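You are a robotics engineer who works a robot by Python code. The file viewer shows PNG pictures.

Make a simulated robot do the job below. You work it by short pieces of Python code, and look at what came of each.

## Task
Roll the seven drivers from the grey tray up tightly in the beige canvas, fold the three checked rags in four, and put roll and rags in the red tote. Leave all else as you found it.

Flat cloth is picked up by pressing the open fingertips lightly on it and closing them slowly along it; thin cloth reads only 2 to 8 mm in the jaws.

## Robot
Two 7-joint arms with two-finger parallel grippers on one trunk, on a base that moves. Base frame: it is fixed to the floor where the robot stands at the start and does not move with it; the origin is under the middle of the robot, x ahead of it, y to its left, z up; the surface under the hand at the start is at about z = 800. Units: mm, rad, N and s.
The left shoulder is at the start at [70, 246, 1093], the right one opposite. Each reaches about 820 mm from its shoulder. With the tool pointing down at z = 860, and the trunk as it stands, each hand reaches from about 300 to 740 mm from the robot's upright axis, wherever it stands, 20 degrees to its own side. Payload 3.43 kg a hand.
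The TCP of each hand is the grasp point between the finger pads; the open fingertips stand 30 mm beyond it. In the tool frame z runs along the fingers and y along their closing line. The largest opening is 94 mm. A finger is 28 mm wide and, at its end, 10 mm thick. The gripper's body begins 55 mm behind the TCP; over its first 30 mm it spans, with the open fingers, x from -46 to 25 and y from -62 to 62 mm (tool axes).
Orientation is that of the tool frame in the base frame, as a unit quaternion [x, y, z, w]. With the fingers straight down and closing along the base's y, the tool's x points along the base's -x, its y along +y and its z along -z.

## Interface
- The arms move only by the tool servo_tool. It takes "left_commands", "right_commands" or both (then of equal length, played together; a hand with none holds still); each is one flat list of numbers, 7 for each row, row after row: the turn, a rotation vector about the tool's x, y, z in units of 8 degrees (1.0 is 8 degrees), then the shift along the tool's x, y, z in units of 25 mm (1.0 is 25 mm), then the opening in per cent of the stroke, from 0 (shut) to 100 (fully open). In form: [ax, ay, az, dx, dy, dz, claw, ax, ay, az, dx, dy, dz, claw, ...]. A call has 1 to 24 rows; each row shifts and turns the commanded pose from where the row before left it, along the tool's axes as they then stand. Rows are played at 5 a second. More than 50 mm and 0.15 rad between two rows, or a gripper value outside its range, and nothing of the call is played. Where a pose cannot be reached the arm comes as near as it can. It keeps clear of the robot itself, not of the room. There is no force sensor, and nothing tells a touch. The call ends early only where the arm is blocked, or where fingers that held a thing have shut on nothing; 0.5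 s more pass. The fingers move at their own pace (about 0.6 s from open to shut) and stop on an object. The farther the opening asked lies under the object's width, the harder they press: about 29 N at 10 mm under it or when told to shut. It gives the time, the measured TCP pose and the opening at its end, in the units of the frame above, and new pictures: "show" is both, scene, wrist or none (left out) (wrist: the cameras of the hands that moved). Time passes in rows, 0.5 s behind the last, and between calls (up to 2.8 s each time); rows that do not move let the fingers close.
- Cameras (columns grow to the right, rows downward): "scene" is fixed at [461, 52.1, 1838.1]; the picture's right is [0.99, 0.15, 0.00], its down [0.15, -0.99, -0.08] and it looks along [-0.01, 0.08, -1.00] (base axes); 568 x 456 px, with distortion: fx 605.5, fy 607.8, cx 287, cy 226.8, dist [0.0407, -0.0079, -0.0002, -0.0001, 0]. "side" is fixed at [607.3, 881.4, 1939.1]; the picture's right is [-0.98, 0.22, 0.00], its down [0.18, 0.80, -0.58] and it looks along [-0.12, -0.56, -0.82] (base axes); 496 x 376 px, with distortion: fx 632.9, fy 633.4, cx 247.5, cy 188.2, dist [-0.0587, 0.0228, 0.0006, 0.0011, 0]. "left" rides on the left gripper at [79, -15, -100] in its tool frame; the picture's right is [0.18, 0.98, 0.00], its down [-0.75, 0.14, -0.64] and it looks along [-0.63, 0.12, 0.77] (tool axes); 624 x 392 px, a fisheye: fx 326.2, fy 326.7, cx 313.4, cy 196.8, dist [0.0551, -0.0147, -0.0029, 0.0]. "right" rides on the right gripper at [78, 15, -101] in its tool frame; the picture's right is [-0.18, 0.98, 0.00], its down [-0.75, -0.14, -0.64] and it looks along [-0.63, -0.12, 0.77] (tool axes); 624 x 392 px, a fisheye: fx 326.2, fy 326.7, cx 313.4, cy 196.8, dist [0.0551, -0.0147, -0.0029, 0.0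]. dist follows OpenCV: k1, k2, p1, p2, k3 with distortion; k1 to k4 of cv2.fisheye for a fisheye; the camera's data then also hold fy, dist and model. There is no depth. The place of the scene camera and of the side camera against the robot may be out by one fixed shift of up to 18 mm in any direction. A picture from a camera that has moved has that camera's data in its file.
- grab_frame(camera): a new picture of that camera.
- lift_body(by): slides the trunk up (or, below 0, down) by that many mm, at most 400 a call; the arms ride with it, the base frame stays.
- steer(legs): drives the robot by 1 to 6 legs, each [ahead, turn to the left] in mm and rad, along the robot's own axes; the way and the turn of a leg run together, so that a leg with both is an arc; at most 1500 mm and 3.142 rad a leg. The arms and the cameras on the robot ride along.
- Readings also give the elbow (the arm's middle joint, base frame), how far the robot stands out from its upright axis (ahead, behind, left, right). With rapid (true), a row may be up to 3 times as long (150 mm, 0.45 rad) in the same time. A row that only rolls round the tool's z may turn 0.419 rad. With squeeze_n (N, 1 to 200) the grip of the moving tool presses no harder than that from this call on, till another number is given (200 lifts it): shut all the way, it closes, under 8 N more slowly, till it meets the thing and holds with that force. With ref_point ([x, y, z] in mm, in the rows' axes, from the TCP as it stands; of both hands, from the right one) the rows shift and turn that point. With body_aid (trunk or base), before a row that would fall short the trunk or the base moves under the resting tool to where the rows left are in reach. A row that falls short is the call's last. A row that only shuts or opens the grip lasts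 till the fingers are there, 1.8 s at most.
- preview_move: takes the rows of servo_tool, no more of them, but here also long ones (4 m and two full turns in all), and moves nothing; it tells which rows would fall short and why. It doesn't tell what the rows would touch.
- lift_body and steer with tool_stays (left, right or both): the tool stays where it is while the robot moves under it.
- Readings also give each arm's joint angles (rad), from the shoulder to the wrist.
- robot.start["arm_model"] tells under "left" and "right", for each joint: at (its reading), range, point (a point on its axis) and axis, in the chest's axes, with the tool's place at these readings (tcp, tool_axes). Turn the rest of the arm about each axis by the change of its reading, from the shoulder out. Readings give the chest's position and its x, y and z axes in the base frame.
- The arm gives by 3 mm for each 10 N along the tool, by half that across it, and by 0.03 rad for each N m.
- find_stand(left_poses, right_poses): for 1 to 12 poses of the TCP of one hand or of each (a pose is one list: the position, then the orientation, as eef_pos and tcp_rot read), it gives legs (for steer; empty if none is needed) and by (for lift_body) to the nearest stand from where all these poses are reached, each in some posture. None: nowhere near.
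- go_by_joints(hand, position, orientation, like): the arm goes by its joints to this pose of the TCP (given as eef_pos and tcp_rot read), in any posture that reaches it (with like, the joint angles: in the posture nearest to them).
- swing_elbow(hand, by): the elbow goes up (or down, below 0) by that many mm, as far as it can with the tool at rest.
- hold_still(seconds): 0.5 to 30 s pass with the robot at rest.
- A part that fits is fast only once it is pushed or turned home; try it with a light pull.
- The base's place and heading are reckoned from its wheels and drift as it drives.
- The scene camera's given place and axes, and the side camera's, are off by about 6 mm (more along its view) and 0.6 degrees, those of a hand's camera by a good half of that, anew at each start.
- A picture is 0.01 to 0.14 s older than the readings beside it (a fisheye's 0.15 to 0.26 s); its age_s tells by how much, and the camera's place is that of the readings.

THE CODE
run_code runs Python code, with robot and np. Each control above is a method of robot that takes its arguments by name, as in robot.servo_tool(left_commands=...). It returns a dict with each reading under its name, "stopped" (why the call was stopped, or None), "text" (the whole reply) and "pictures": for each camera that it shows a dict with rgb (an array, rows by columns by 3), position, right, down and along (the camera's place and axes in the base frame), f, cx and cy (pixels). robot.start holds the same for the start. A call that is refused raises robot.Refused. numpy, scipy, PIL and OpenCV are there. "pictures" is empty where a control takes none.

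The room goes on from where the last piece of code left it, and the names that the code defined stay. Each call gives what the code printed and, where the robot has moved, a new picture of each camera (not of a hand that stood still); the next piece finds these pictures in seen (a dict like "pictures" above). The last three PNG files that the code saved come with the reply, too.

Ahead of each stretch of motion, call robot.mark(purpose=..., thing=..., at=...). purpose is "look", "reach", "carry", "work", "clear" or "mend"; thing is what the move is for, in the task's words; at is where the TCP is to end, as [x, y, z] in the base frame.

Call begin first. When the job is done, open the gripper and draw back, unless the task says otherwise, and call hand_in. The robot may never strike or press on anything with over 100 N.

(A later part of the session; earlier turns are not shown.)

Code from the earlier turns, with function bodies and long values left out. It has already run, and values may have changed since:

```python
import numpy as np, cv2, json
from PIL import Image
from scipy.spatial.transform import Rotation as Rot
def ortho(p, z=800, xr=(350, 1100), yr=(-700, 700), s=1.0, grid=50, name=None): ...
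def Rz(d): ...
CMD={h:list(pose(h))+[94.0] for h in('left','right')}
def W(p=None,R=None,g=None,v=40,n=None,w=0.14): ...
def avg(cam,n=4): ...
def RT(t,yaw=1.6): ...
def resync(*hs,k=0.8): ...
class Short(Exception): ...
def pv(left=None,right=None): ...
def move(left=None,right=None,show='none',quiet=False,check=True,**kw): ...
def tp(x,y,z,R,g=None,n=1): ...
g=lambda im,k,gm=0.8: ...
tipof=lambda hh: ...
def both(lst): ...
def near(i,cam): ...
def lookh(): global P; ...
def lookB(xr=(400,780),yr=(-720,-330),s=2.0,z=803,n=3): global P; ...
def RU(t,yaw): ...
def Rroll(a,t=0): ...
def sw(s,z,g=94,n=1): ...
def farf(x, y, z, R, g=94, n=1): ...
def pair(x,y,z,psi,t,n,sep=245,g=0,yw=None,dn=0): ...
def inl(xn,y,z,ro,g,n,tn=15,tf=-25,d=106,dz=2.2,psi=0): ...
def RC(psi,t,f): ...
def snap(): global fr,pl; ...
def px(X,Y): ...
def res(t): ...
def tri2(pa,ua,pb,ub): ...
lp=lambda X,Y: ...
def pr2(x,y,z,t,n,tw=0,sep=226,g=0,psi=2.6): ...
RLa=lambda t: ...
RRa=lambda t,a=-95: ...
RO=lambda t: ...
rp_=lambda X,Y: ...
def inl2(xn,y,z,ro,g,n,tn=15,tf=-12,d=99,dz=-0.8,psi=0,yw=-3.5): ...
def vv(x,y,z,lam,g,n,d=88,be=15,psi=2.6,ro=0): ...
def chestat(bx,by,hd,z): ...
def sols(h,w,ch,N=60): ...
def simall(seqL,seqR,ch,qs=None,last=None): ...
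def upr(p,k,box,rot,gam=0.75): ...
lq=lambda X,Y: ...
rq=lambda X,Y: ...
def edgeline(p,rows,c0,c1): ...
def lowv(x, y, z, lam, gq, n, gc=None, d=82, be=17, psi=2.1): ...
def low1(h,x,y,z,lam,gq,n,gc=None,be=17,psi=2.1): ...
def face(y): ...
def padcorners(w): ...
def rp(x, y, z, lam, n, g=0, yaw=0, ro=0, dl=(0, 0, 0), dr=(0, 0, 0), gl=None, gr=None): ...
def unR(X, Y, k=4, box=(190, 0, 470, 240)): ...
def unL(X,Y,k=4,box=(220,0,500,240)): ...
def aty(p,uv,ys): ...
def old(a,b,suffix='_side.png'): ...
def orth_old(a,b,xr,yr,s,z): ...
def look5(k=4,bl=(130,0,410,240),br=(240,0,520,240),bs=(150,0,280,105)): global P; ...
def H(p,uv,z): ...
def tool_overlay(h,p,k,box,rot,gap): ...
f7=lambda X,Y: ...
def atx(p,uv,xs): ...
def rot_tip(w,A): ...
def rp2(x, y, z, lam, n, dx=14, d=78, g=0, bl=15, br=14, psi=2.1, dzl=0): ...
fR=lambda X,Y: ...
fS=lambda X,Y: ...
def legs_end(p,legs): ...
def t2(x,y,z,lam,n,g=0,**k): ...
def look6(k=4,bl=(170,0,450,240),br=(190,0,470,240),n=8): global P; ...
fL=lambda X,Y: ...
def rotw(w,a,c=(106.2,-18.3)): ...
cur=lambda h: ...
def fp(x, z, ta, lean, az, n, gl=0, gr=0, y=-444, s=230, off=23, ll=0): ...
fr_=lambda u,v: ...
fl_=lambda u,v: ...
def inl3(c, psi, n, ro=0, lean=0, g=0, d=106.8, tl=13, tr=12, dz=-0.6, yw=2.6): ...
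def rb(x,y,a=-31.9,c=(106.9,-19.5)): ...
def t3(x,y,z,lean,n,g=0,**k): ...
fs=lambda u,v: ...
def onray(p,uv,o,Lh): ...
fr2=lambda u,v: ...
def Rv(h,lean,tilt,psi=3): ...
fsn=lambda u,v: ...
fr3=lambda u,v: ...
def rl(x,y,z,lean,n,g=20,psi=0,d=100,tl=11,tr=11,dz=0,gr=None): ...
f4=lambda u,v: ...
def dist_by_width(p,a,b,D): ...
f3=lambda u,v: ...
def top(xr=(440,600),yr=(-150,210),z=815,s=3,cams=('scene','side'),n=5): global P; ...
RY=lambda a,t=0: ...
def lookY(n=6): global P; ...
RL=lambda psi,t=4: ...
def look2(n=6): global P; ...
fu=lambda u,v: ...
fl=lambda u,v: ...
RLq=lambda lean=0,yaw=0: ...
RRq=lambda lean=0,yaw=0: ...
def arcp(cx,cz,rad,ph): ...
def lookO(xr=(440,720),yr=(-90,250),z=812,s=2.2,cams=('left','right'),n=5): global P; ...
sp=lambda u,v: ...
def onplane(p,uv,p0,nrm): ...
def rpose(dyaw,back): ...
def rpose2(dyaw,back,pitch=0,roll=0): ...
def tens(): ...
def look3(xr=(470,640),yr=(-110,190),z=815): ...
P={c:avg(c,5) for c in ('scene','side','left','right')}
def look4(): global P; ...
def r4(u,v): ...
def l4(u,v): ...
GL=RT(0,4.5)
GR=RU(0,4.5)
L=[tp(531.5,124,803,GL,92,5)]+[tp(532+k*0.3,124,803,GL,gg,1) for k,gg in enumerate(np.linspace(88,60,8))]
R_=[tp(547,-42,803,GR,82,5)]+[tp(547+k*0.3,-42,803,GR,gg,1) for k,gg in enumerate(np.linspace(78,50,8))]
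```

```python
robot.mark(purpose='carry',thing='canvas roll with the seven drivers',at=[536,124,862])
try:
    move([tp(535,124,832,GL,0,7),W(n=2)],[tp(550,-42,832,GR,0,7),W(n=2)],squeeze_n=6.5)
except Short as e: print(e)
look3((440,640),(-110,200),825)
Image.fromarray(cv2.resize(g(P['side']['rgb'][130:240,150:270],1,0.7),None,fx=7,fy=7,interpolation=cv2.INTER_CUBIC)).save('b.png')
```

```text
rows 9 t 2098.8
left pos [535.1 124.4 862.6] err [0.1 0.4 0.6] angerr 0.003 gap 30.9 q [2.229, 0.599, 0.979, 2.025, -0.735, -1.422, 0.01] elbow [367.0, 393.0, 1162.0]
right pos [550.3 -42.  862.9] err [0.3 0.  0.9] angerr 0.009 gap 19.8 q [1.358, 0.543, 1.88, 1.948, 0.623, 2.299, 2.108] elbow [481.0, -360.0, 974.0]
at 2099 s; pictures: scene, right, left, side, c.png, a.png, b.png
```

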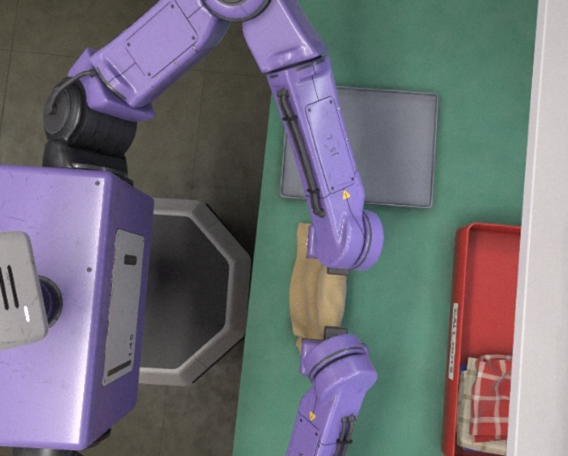

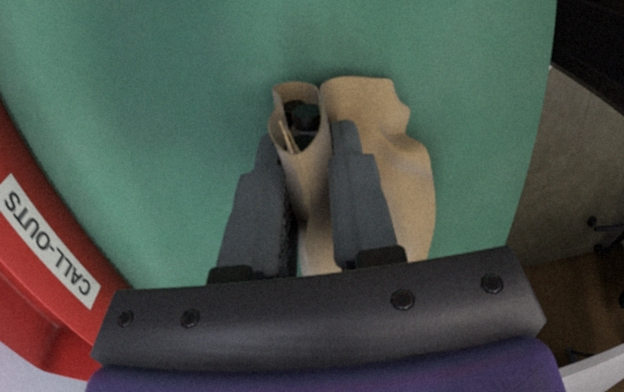

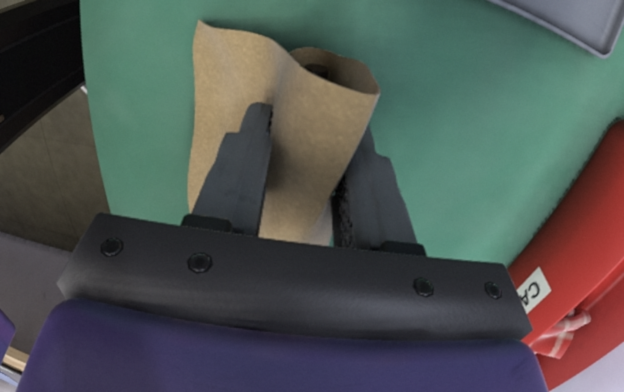

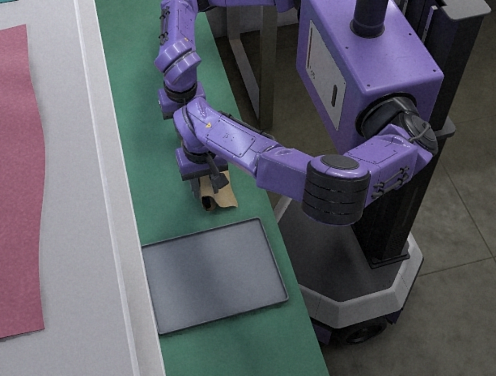

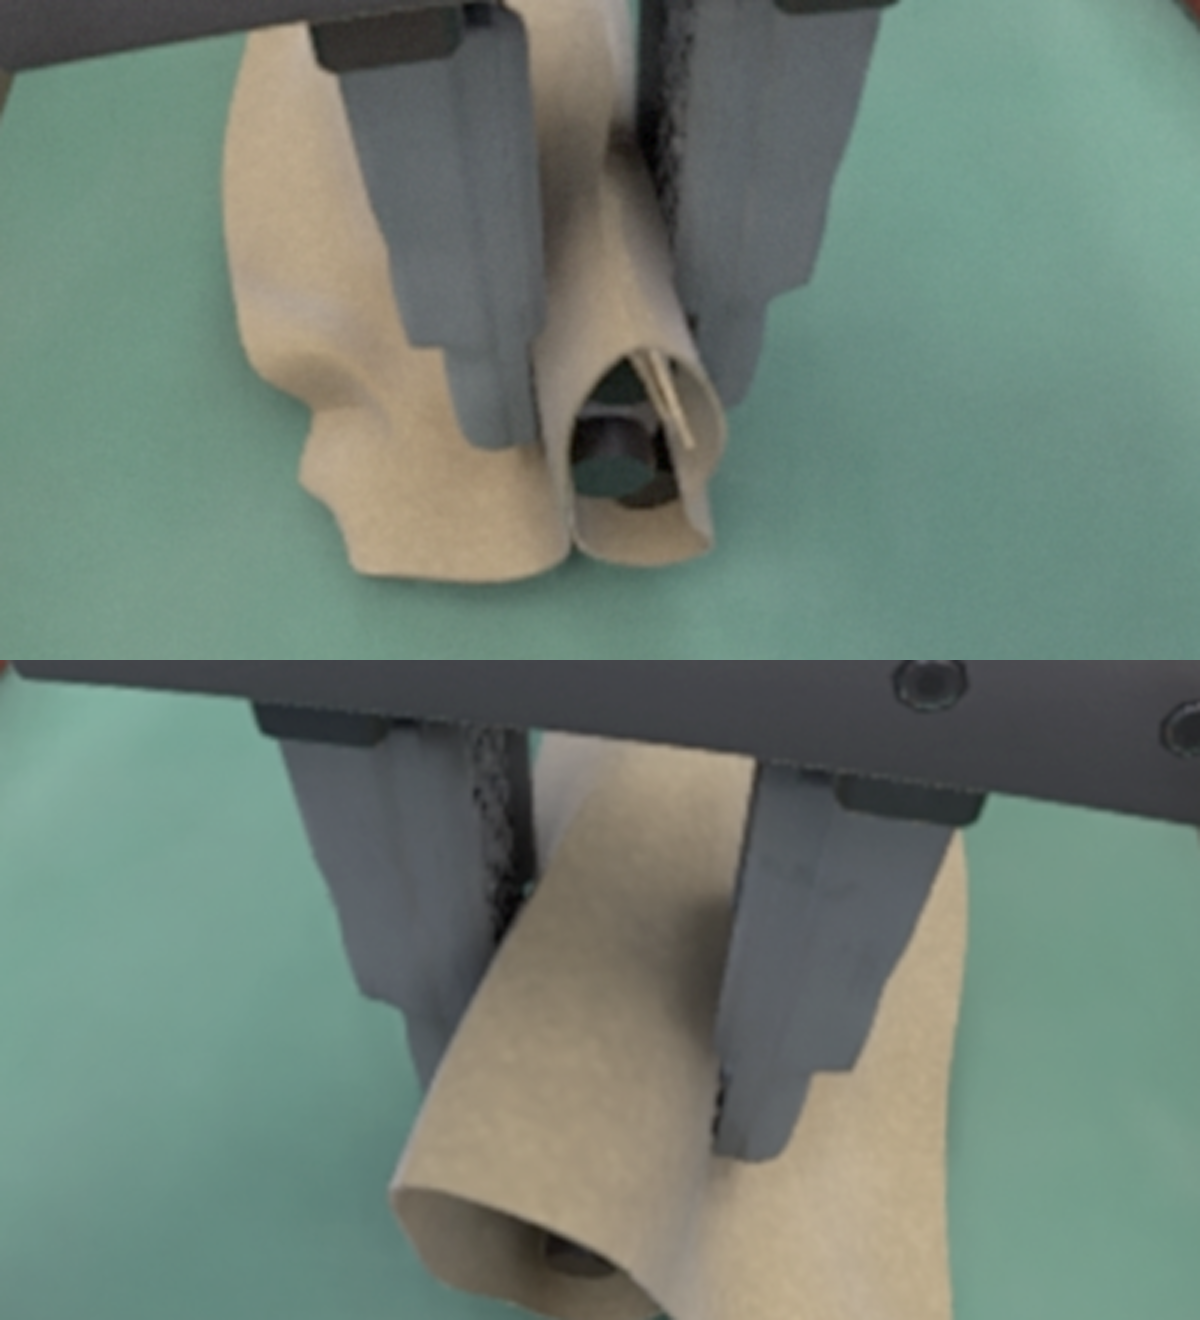

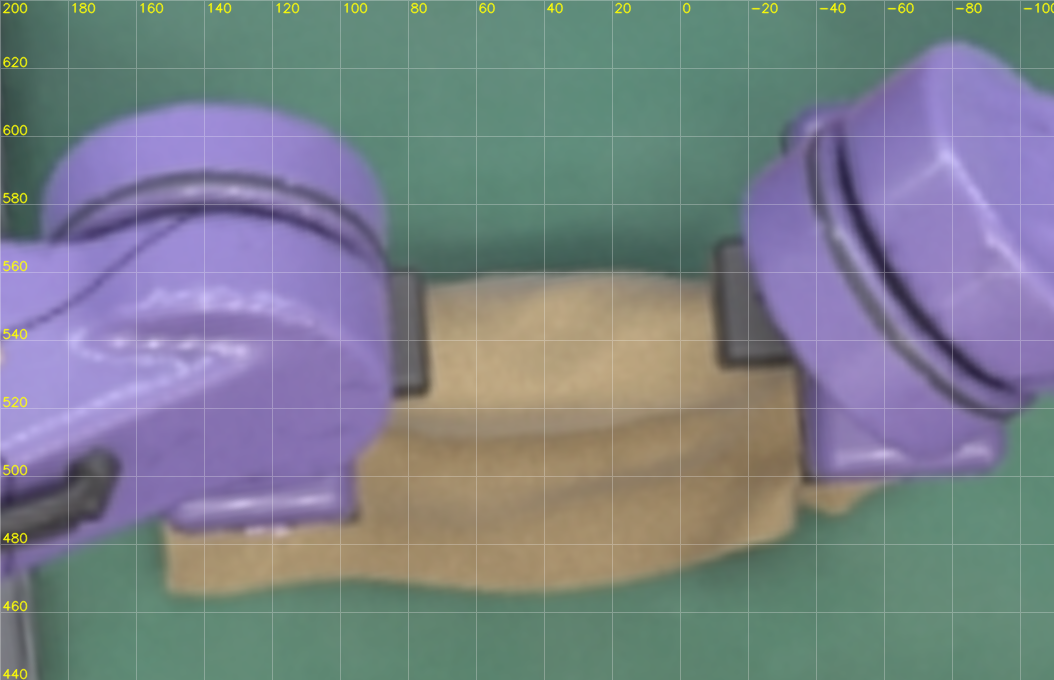

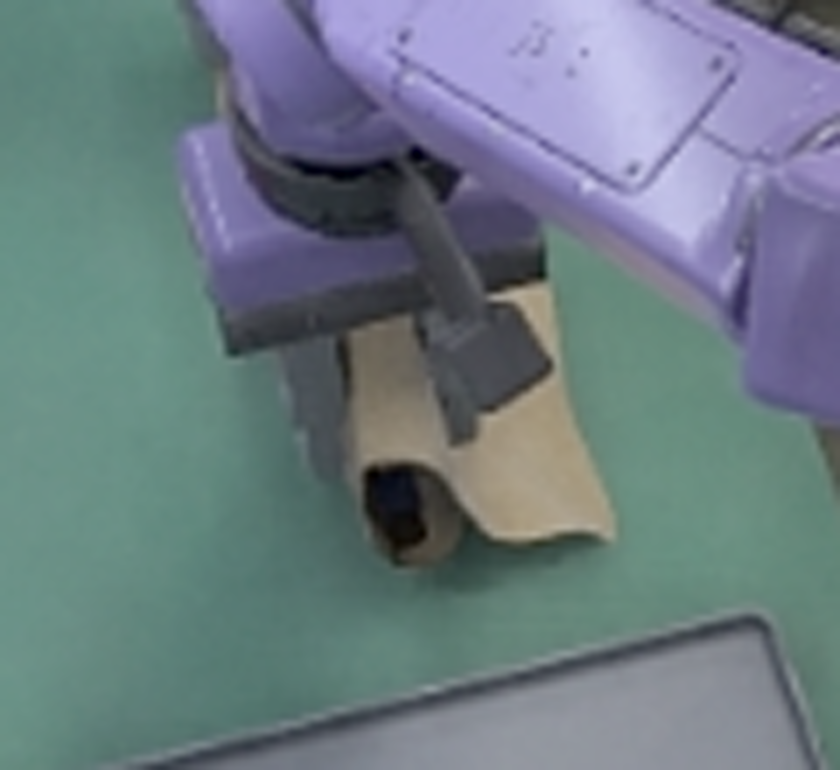

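```python
def Rx_(d): return Rot.from_euler('x',d,degrees=True).as_matrix()
def rp(x,y,z,lean,n,t=0,psi=4.5,g=0,d=166.7,gr=None):
    M=Rz(psi)@Rx_(-t);v=M@np.array([-1.0,d/2,0]);c=np.array([x,y,z],float)
    return tp(*(c+v),M@RT(lean,0),g,n),tp(*(c-v),M@RU(lean,0),g if gr is None else gr,n)
print([np.round(w['p'],1) for w in rp(542.5,41,832,0,1)],CMD['left'][0],CMD['right'][0])
try: move([W(n=6)],[W(n=6)],squeeze_n=10)
except Short as e: print(e)
path=[rp(550,43,880,2,4),rp(590,47,930,8,5),rp(660,51,950,18,5),rp(750,55,950,30,6,t=2,psi=4),rp(830,58,940,38,5,t=4,psi=3.5),rp(880,59,915,42,5,t=6,psi=3)]
land=[rp(872,59,875,37,4,t=7,psi=3),rp(850,59,852,28,4,t=8,psi=3),rp(832,59,838,20,4,t=8,psi=3),rp(828,59,826,16,4,t=8,psi=3)]
print(pv(*both(path+land)))
look2()
Image.fromarray(g(ortho(P['scene'],830,(700,960),(-190,230),2.6,grid=20),1,0.9)).save('a.png')
```

```text
[array([535., 124., 862.]), array([550., -42., 862.])] [535. 124. 862.] [550. -42. 862.]
rows 6 t 2100.2
left pos [535.2 124.6 862.1] err [0.2 0.6 0.1] angerr 0.007 gap 29.9 q [2.227, 0.597, 0.979, 2.023, -0.735, -1.424, 0.005] elbow [367.0, 393.0, 1162.0]
right pos [550.8 -42.1 862.7] err [ 0.8 -0.1  0.7] angerr 0.008 gap 20.0 q [1.36, 0.543, 1.876, 1.946, 0.625, 2.299, 2.101] elbow [481.0, -360.0, 974.0]
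every row is in reach
at 2108 s; pictures: scene, side, c.png, a.png
```

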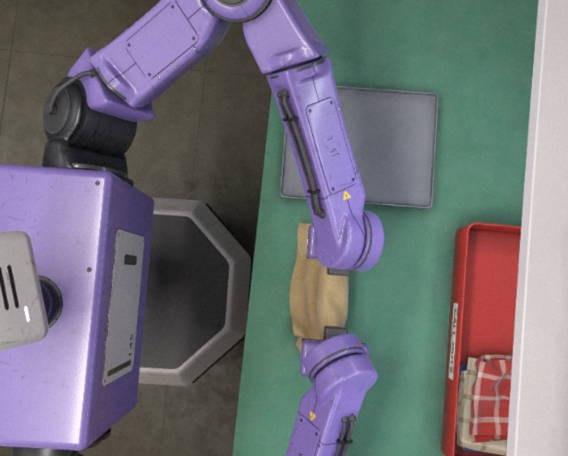

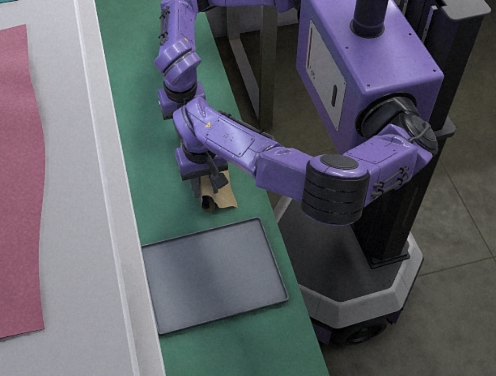

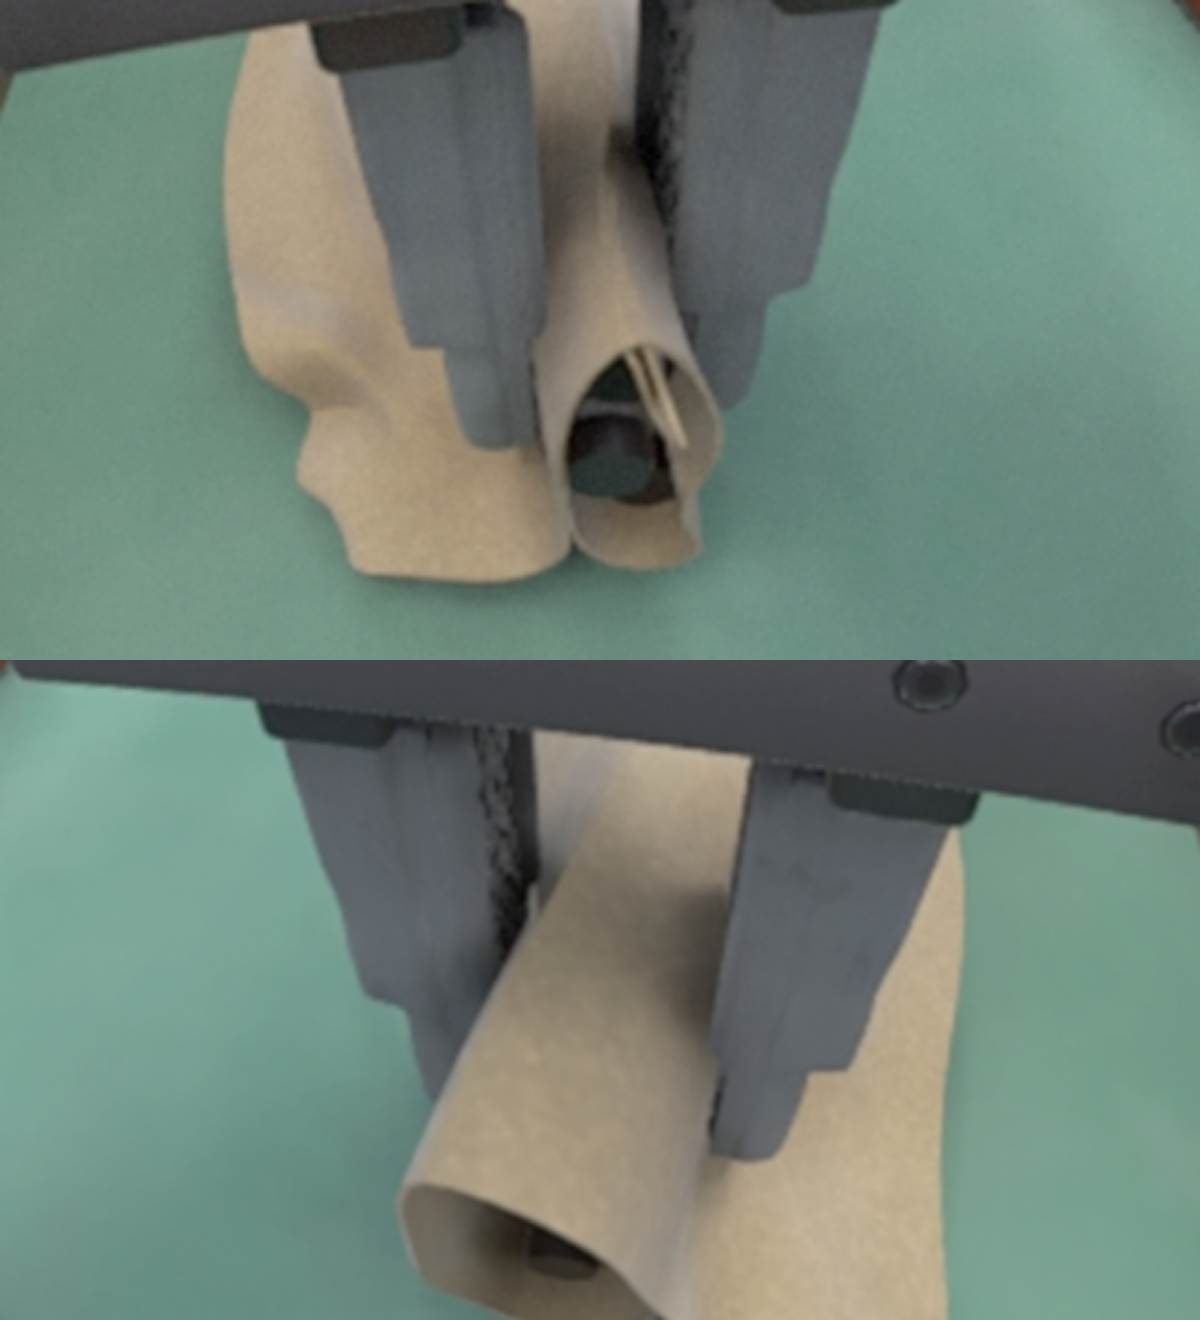

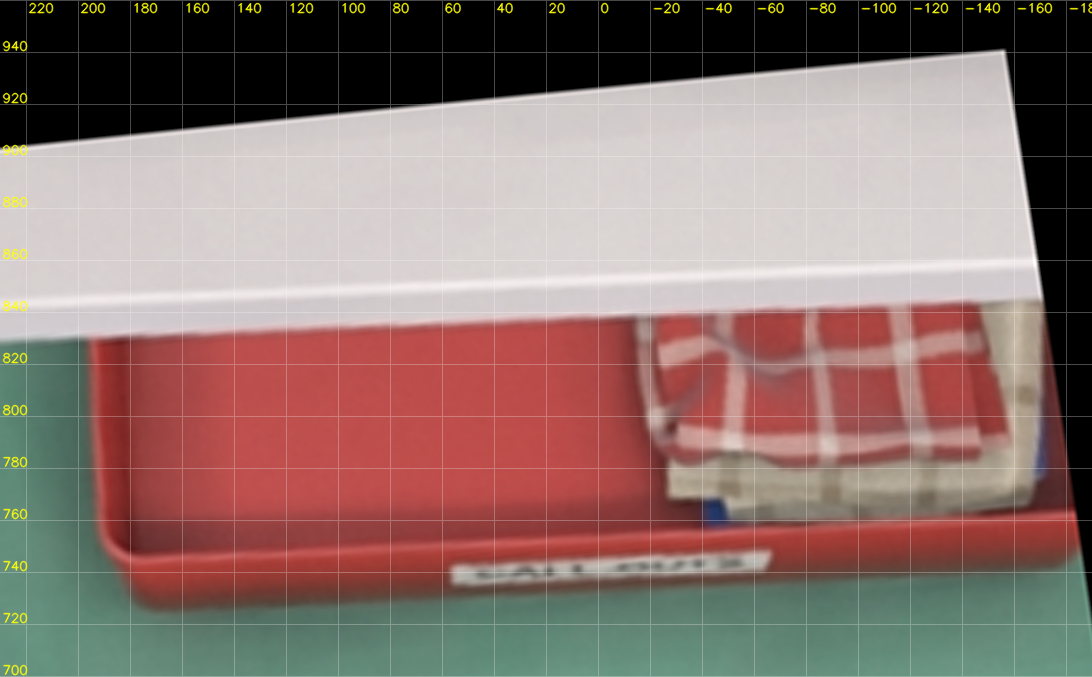

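```python
robot.mark(purpose='carry',thing='canvas roll into the red tote',at=[858,55,942])
path=[rp(546,42,850,1,3),rp(556,43,885,3,4),rp(590,46,928,8,6),rp(660,49,950,18,7),rp(750,52,952,30,8,t=2,psi=4),rp(830,54,942,38,8,t=4,psi=3.5),rp(876,55,920,42,7,t=6,psi=3)]
try: move(*both(path),squeeze_n=10)
except Short as e: print(e)
def look5():
    global P
    P={c:avg(c,5) for c in ('scene','side','left','right')}
    a=cv2.resize(np.ascontiguousarray(g(P['right']['rgb'],1,0.7)[0:280,90:530][::-1,::-1]),None,fx=2.5,fy=2.5,interpolation=cv2.INTER_CUBIC)
    b=cv2.resize(np.ascontiguousarray(g(P['left']['rgb'],1,0.7)[0:280,90:530][::-1,::-1]),None,fx=2.5,fy=2.5,interpolation=cv2.INTER_CUBIC)
    Image.fromarray(np.vstack([a,b])).save('c.png')
def r5(u,v): return 529-u/2.5,279-v/2.5
def l5(u,v): return 529-u/2.5,279-(v-700)/2.5
look5()
```

```text
rows 43 t 2118.3
left pos [851.1 138.6 933. ] err [ 0.6 -0.4 -0.5] angerr 0.004 gap 30.2 q [1.937, 0.293, 1.098, 1.108, -1.335, -0.967, -0.384] elbow [434.0, 315.0, 1109.0]
right pos [861.9 -27.1 951.5] err [ 0.7 -0.6  0.6] angerr 0.004 gap 19.5 q [1.553, 0.173, 1.854, 0.991, 0.33, 1.609, 1.883] elbow [504.0, -254.0, 1023.0]
at 2118 s; pictures: scene, right, left, side, c.png
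```

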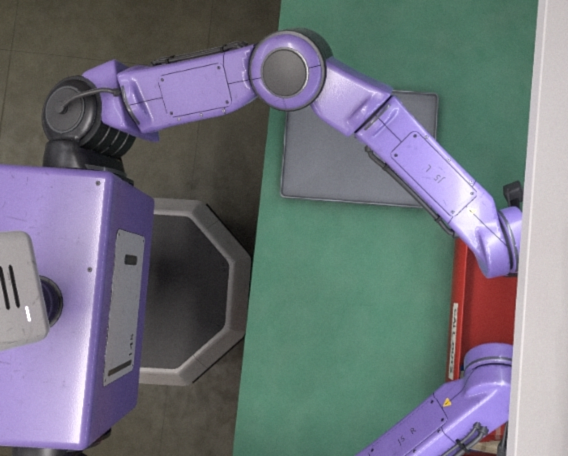

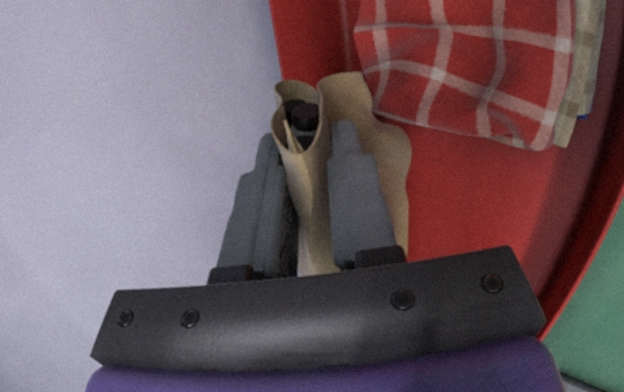

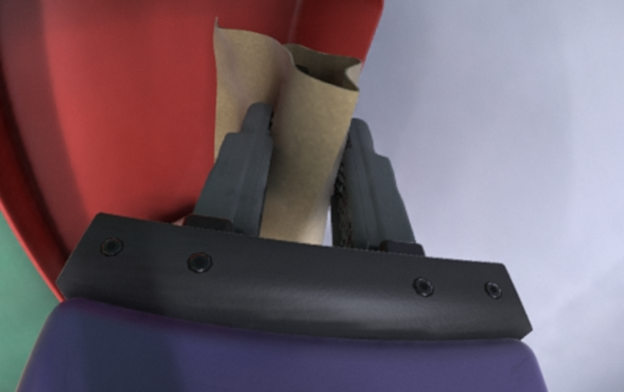

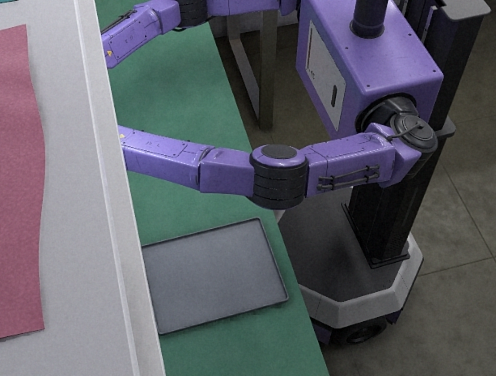

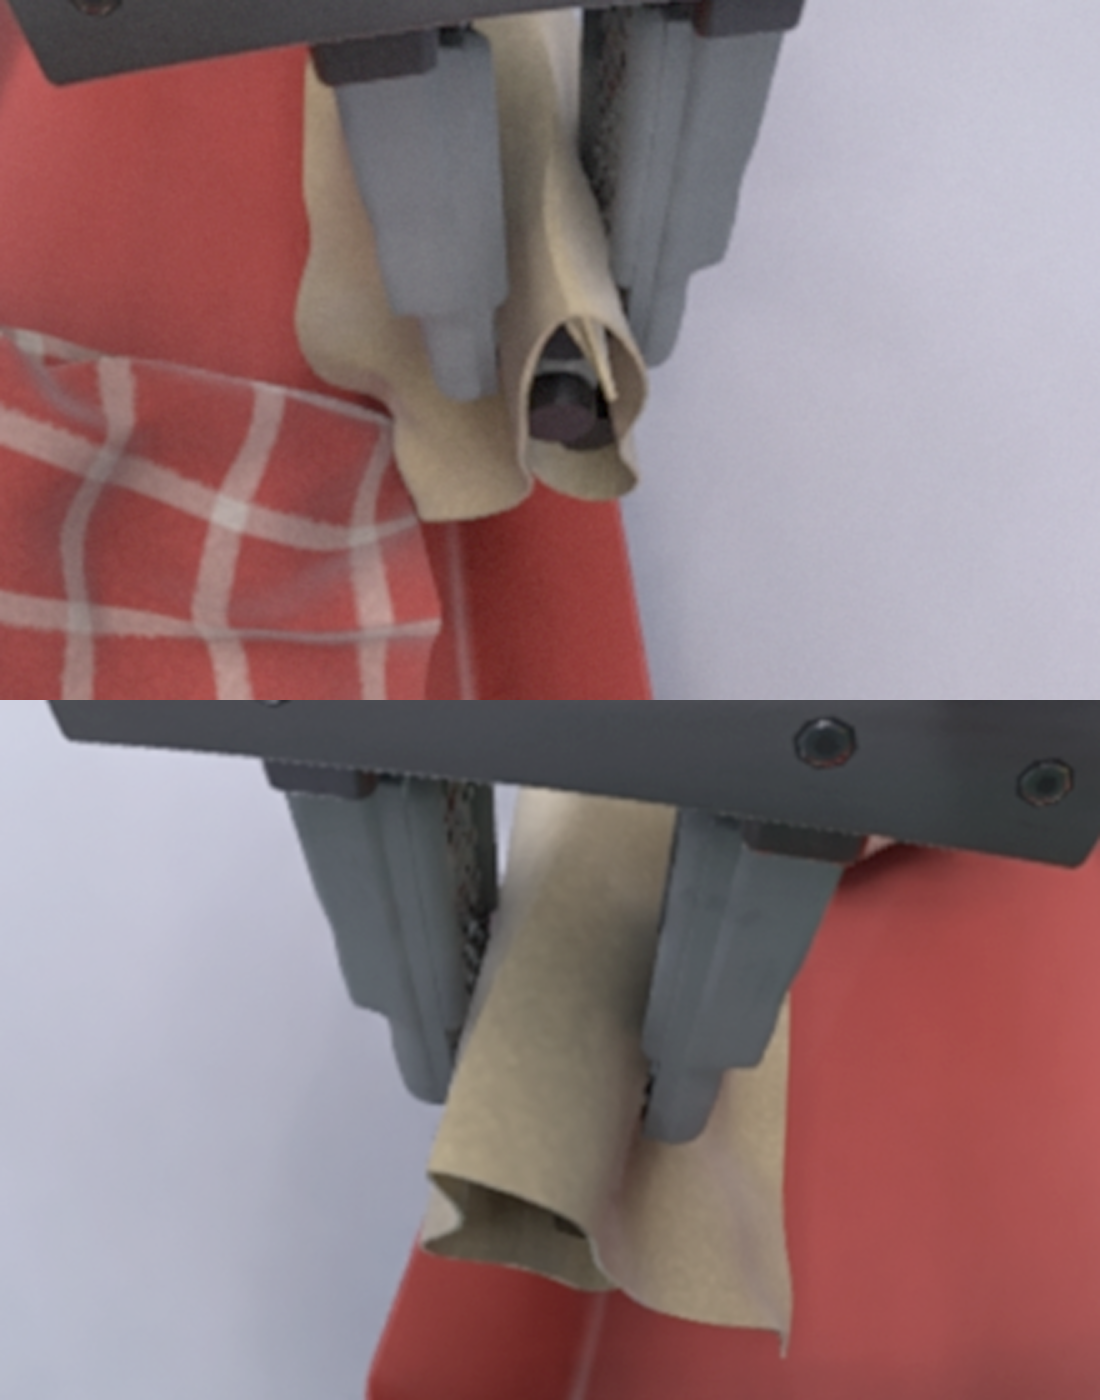

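```python
robot.mark(purpose='carry',thing='canvas roll onto the floor of the red tote',at=[828,56,875])
land=[rp(884,56,896,42,4,t=7,psi=3),rp(878,56,880,39,3,t=8,psi=3),rp(862,56,864,33,4,t=8.5,psi=3),rp(842,56,851,25,5,t=8.5,psi=3)]
try: move(*both(land),squeeze_n=10)
except Short as e: print(e)
look5()
```

```text
rows 16 t 2122.2
left pos [824.1 141.4 866.4] err [ 0.3 -0.2  0.8] angerr 0.001 gap 30.1 q [1.798, 0.29, 1.187, 0.995, -1.047, -1.166, -0.56] elbow [443.9, 313.0, 1073.0]
right pos [835.4 -23.8 891. ] err [ 1.  -0.9  0.8] angerr 0.007 gap 19.5 q [1.546, 0.059, 1.794, 0.792, 0.44, 1.782, 1.731] elbow [501.0, -221.0, 1020.0]
at 2122 s; pictures: scene, right, left, side, c.png
```

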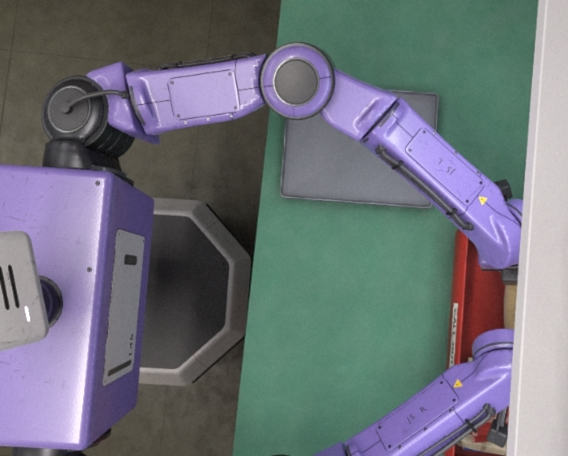

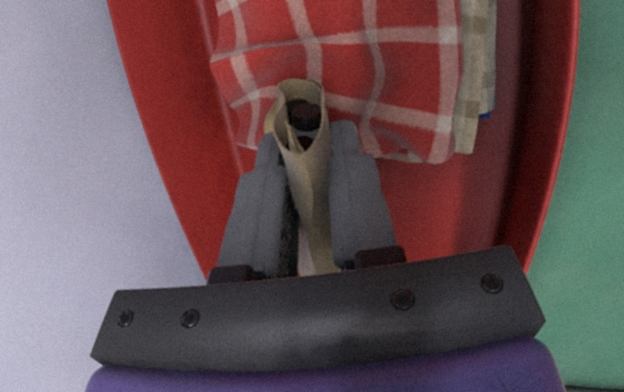

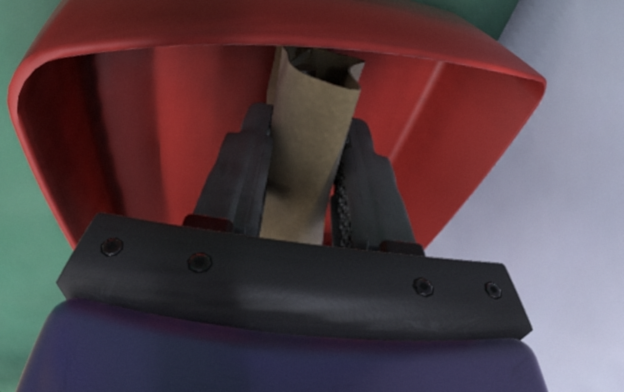

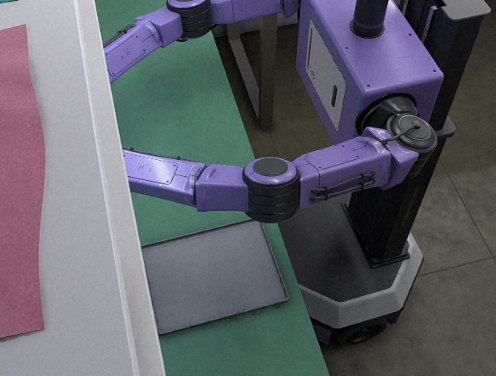

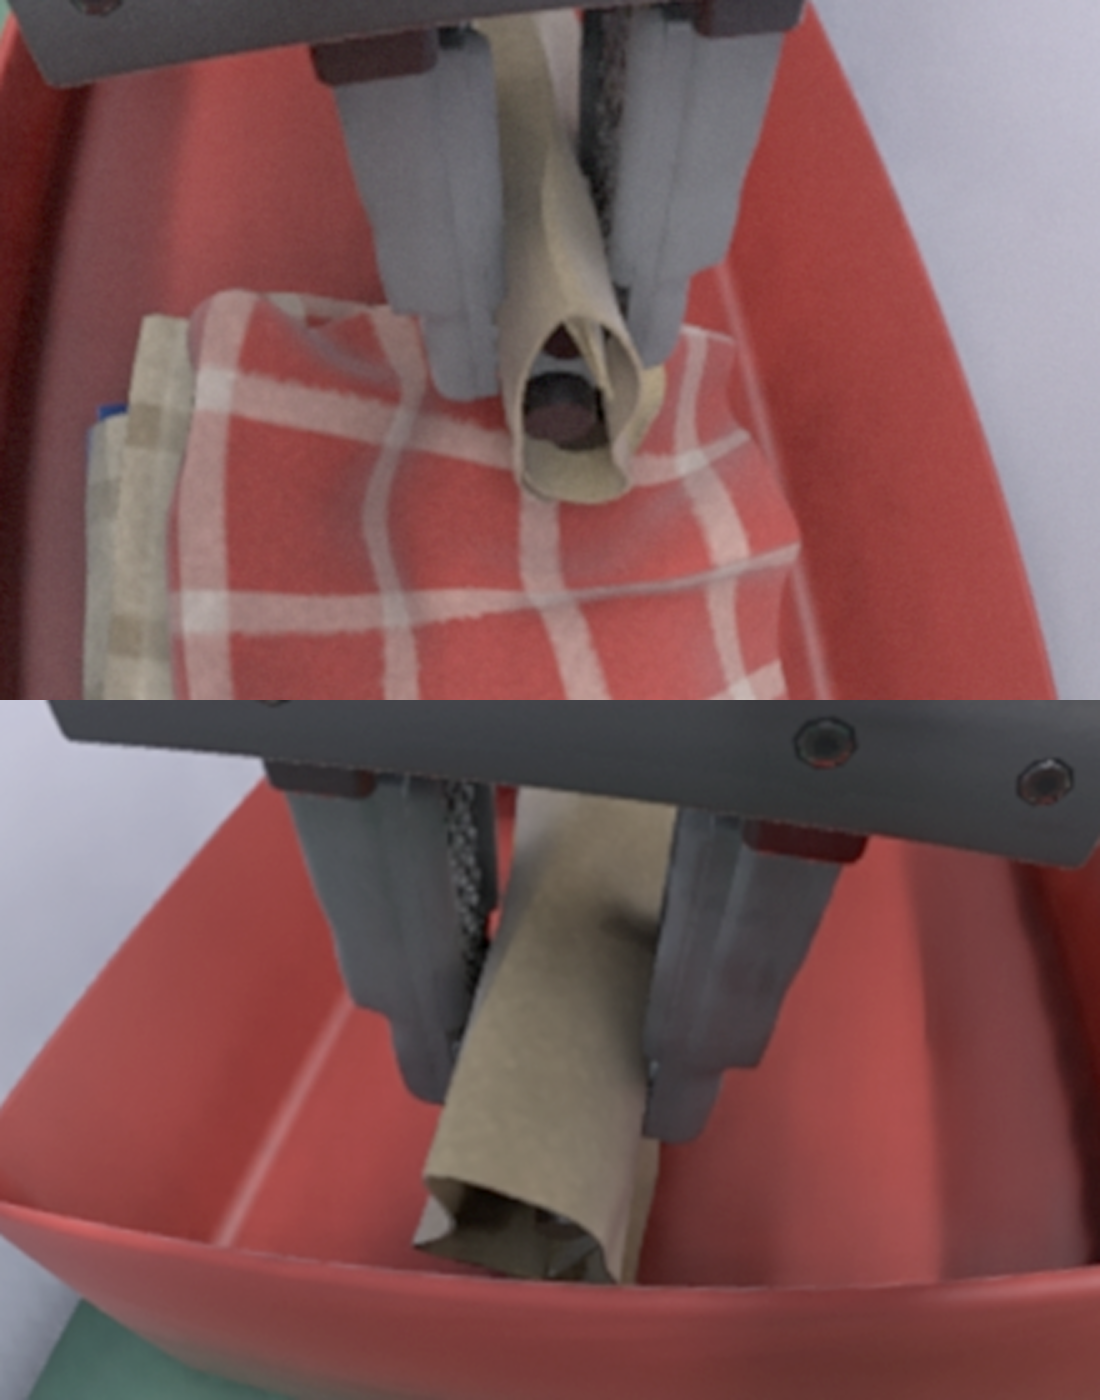

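```python
land=[rp(837,56,840,21,5,t=8,psi=3),rp(834,56,829,18,6,t=7.5,psi=3)]
try: move(*both(land),squeeze_n=10)
except Short as e: print(e)
look5()
```

```text
rows 11 t 2124.8
left pos [819.5 141.4 848.2] err [ 0.3 -0.3  1.8] angerr 0.006 gap 30.2 q [1.745, 0.22, 1.203, 0.852, -0.923, -1.3, -0.628] elbow [452.0, 294.0, 1060.0]
right pos [830.7 -24.6 869.7] err [ 0.8 -1.4  1.5] angerr 0.007 gap 19.5 q [1.541, -0.019, 1.803, 0.614, 0.504, 1.812, 1.635] elbow [497.0, -199.0, 1019.0]
at 2125 s; pictures: scene, right, left, side, c.png
```

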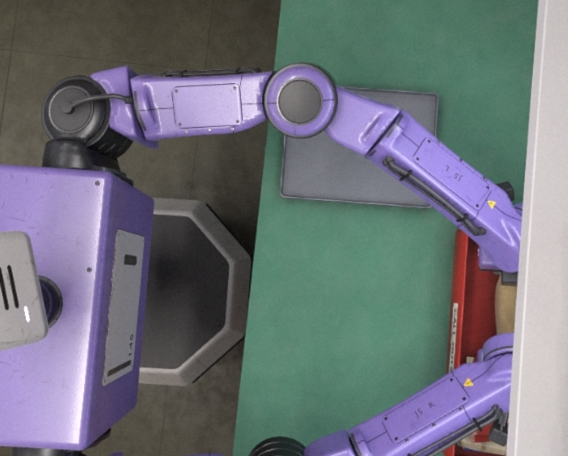

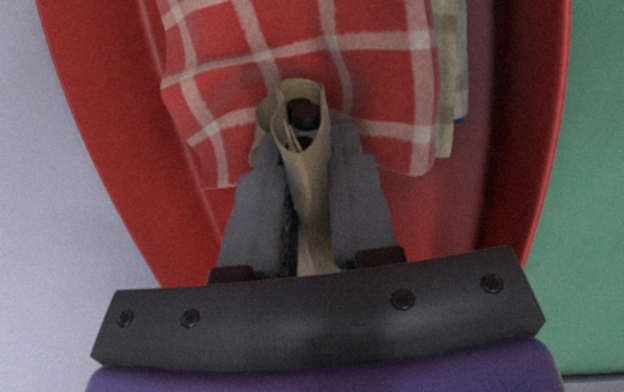

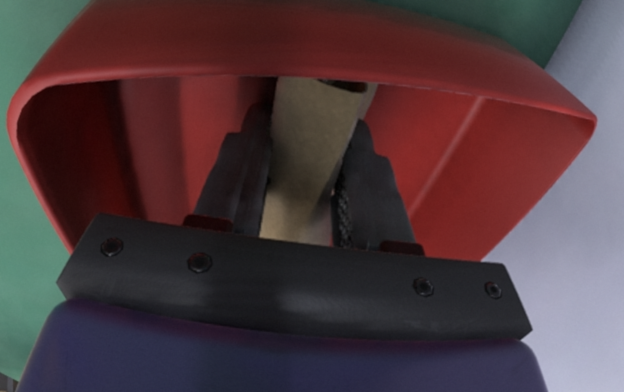

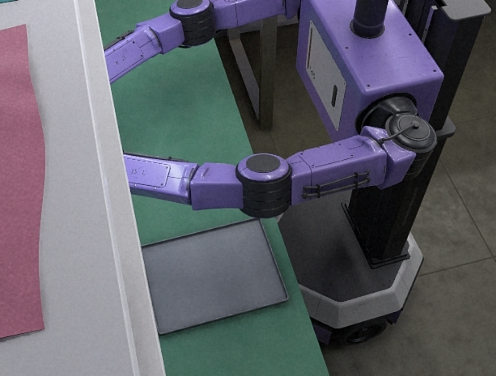

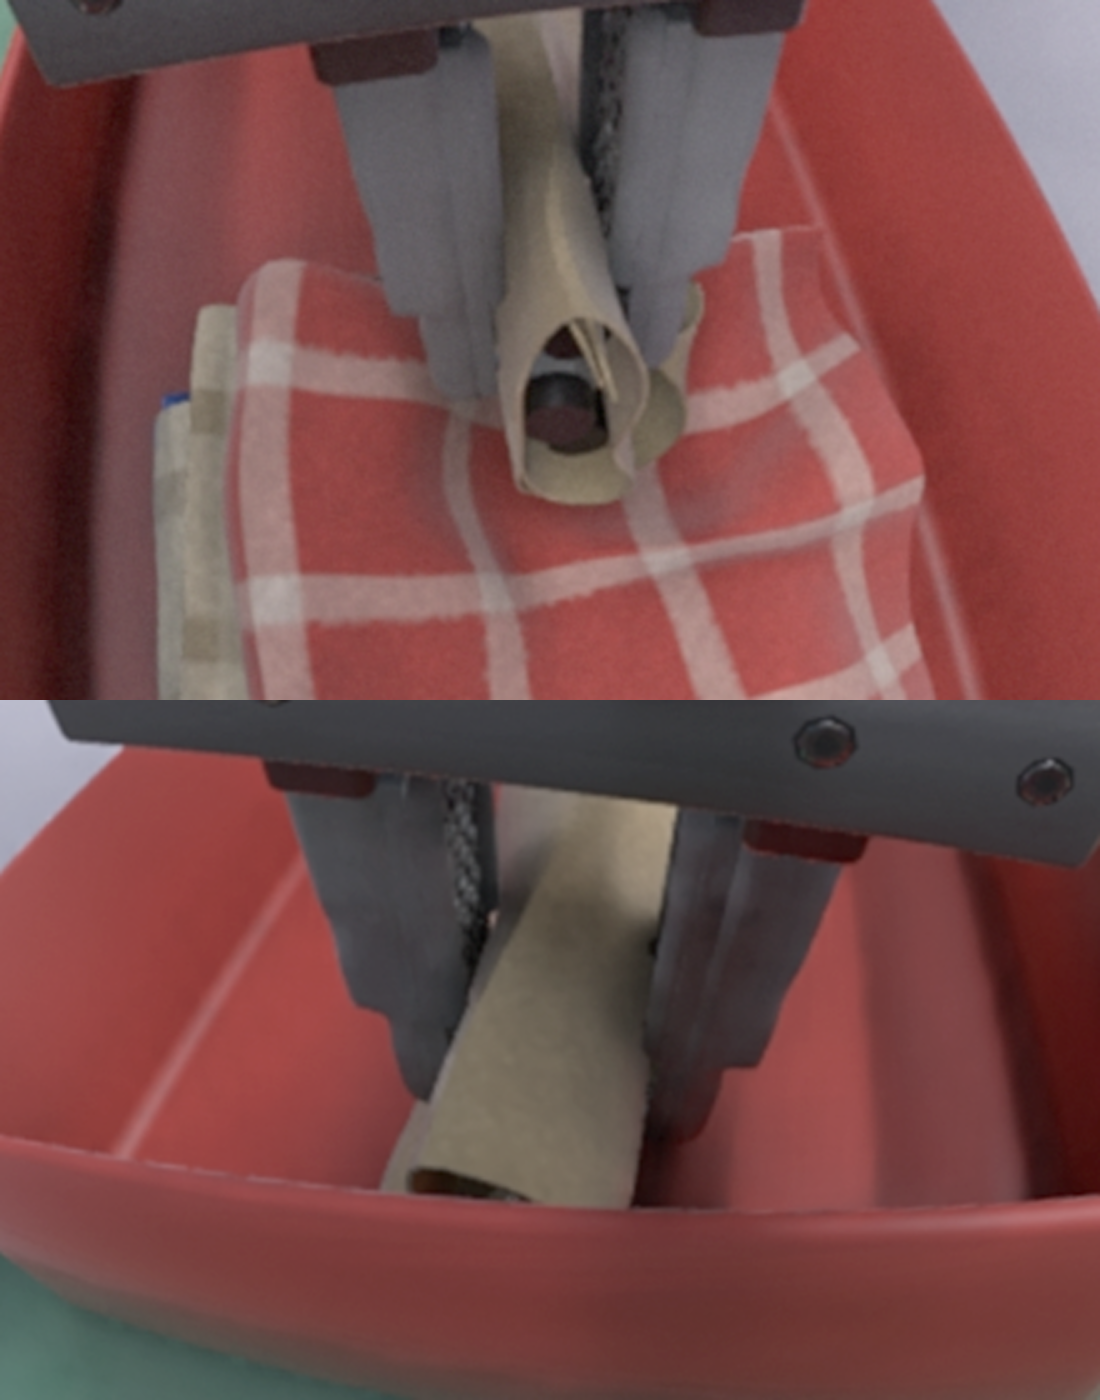

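```python
robot.mark(purpose='clear',thing='canvas roll in the red tote',at=[842,56,872])
seq=[rp(834,56,830,18,1,t=7.5,psi=3,g=30,gr=19.5)]
seq+=[rp(834+11.4*f,56,830+3.7*f,18+0.5*f,1,t=7.5,psi=3,g=30+24*f,gr=19.5+24*f) for f in np.linspace(0,1,7)[1:]]
seq+=[rp(849,56,839,19,3,t=7.5,psi=3,g=54,gr=44),rp(855,56,845,20,4,t=7.5,psi=3,g=58,gr=50)]
print(pv(*both(seq)))
try: move(*both(seq),squeeze_n=200)
except Short as e: print(e)
look5()
```

```text
every row is in reach
rows 14 t 2128.5
left pos [839.  140.4 863. ] err [-0.2 -1.2  0.9] angerr 0.006 gap 57.4 q [1.731, 0.133, 1.216, 0.677, -0.89, -1.332, -0.693] elbow [456.0, 269.0, 1056.0]
right pos [850.  -25.  884.5] err [ 0.1 -1.7  0.7] angerr 0.004 gap 50.4 q [1.599, -0.182, 1.831, 0.286, 0.532, 1.707, 1.532] elbow [484.0, -153.0, 1036.0]
at 2130 s; pictures: scene, right, left, side, c.png
```

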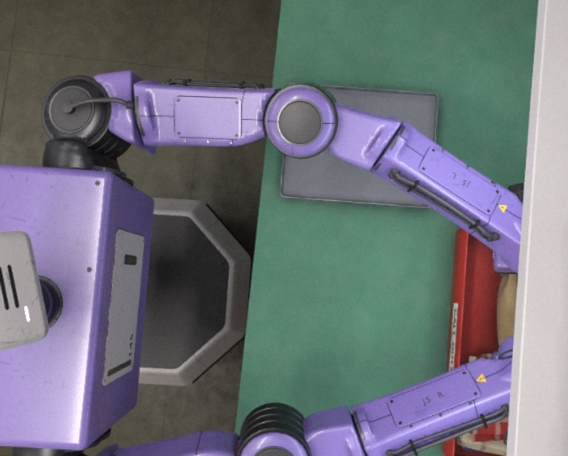

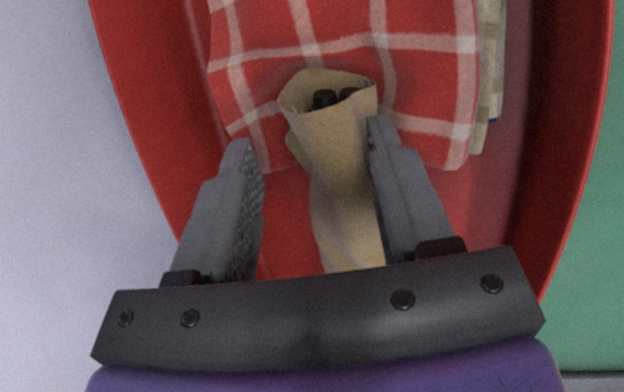

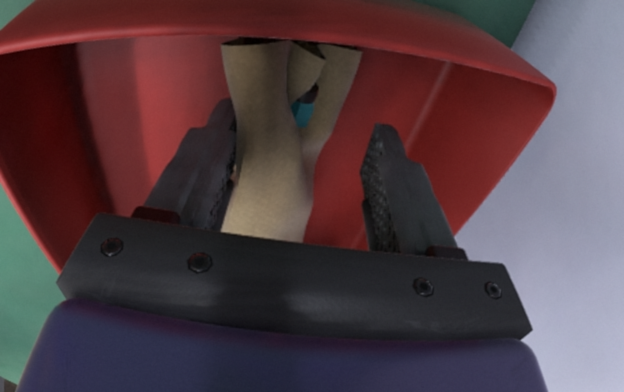

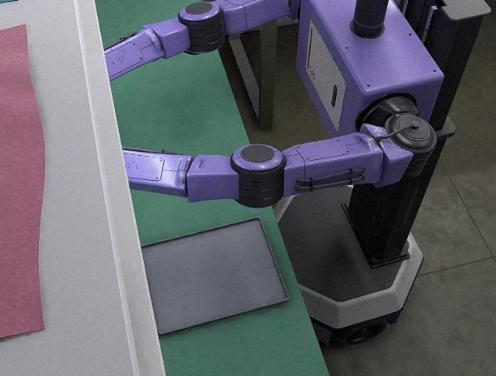

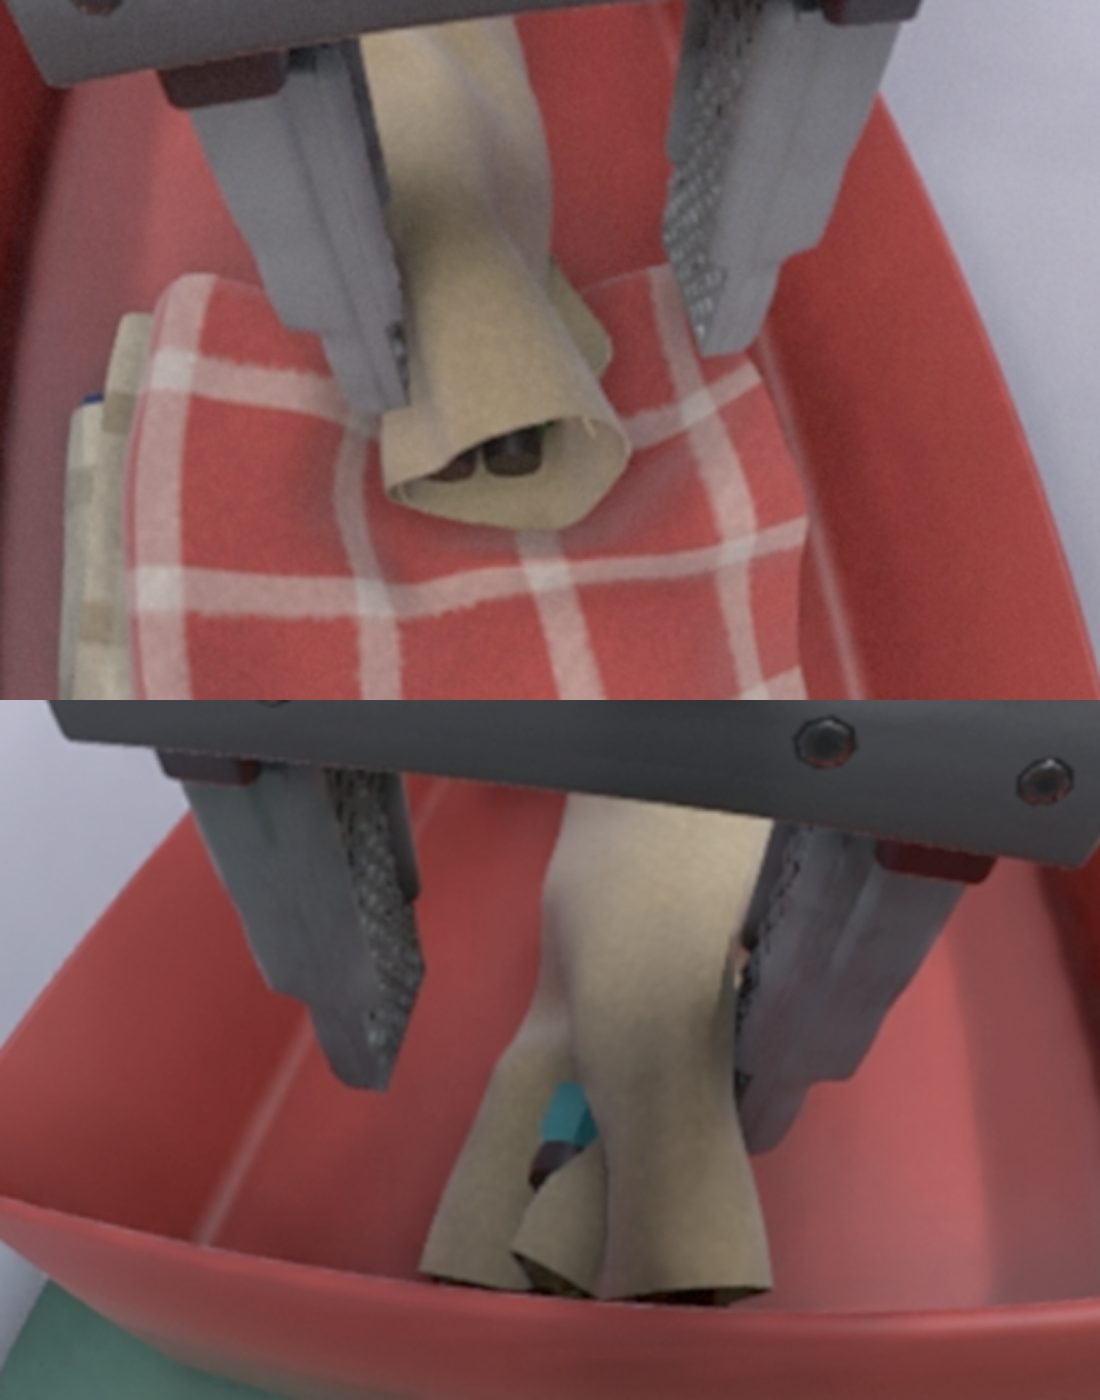

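```python
P['left']=avg('left',12)
im=g(P['left']['rgb'],1,0.55)[20:250,190:400][::-1,::-1]
Image.fromarray(cv2.resize(np.ascontiguousarray(im),None,fx=5.5,fy=5.5,interpolation=cv2.INTER_CUBIC)).save('b.png')
for nm,uv in [('teal exit',(570,1085)),('teal capstart',(565,1145)),('cap end',(545,1180)),('lobe corner',(512,1250)),('tail corner',(422,1270)),('near corner',(772,1287)),('valley',(605,1295)),('far bump',(545,890)),('tail start',(525,1020))]:
    print(nm,[np.round(H(P['left'],l5(*uv),z)) for z in (806,815,825)])
print(tipof('left') if callable(tipof) else '')
```

```text
teal exit [array([860., 123., 806.]), array([855., 130., 815.]), array([850., 137., 825.])]
teal capstart [array([857., 139., 806.]), array([852., 144., 815.]), array([848., 150., 825.])]
cap end [array([859., 148., 806.]), array([854., 153., 815.]), array([850., 158., 825.])]
lobe corner [array([861., 164., 806.]), array([857., 168., 815.]), array([852., 172., 825.])]
tail corner [array([879., 172., 806.]), array([873., 175., 815.]), array([867., 179., 825.])]
near corner [array([810., 166., 806.]), array([809., 170., 815.]), array([807., 174., 825.])]
valley [array([840., 171., 806.]), array([837., 174., 815.]), array([833., 178., 825.])]
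far bump [array([886.,  55., 806.]), array([880.,  65., 815.]), array([873.,  77., 825.])]
tail start [array([877., 104., 806.]), array([871., 112., 815.]), array([865., 120., 825.])]
[849.3356767  137.40658043 834.99619265]
at 2130 s; pictures: b.png
```

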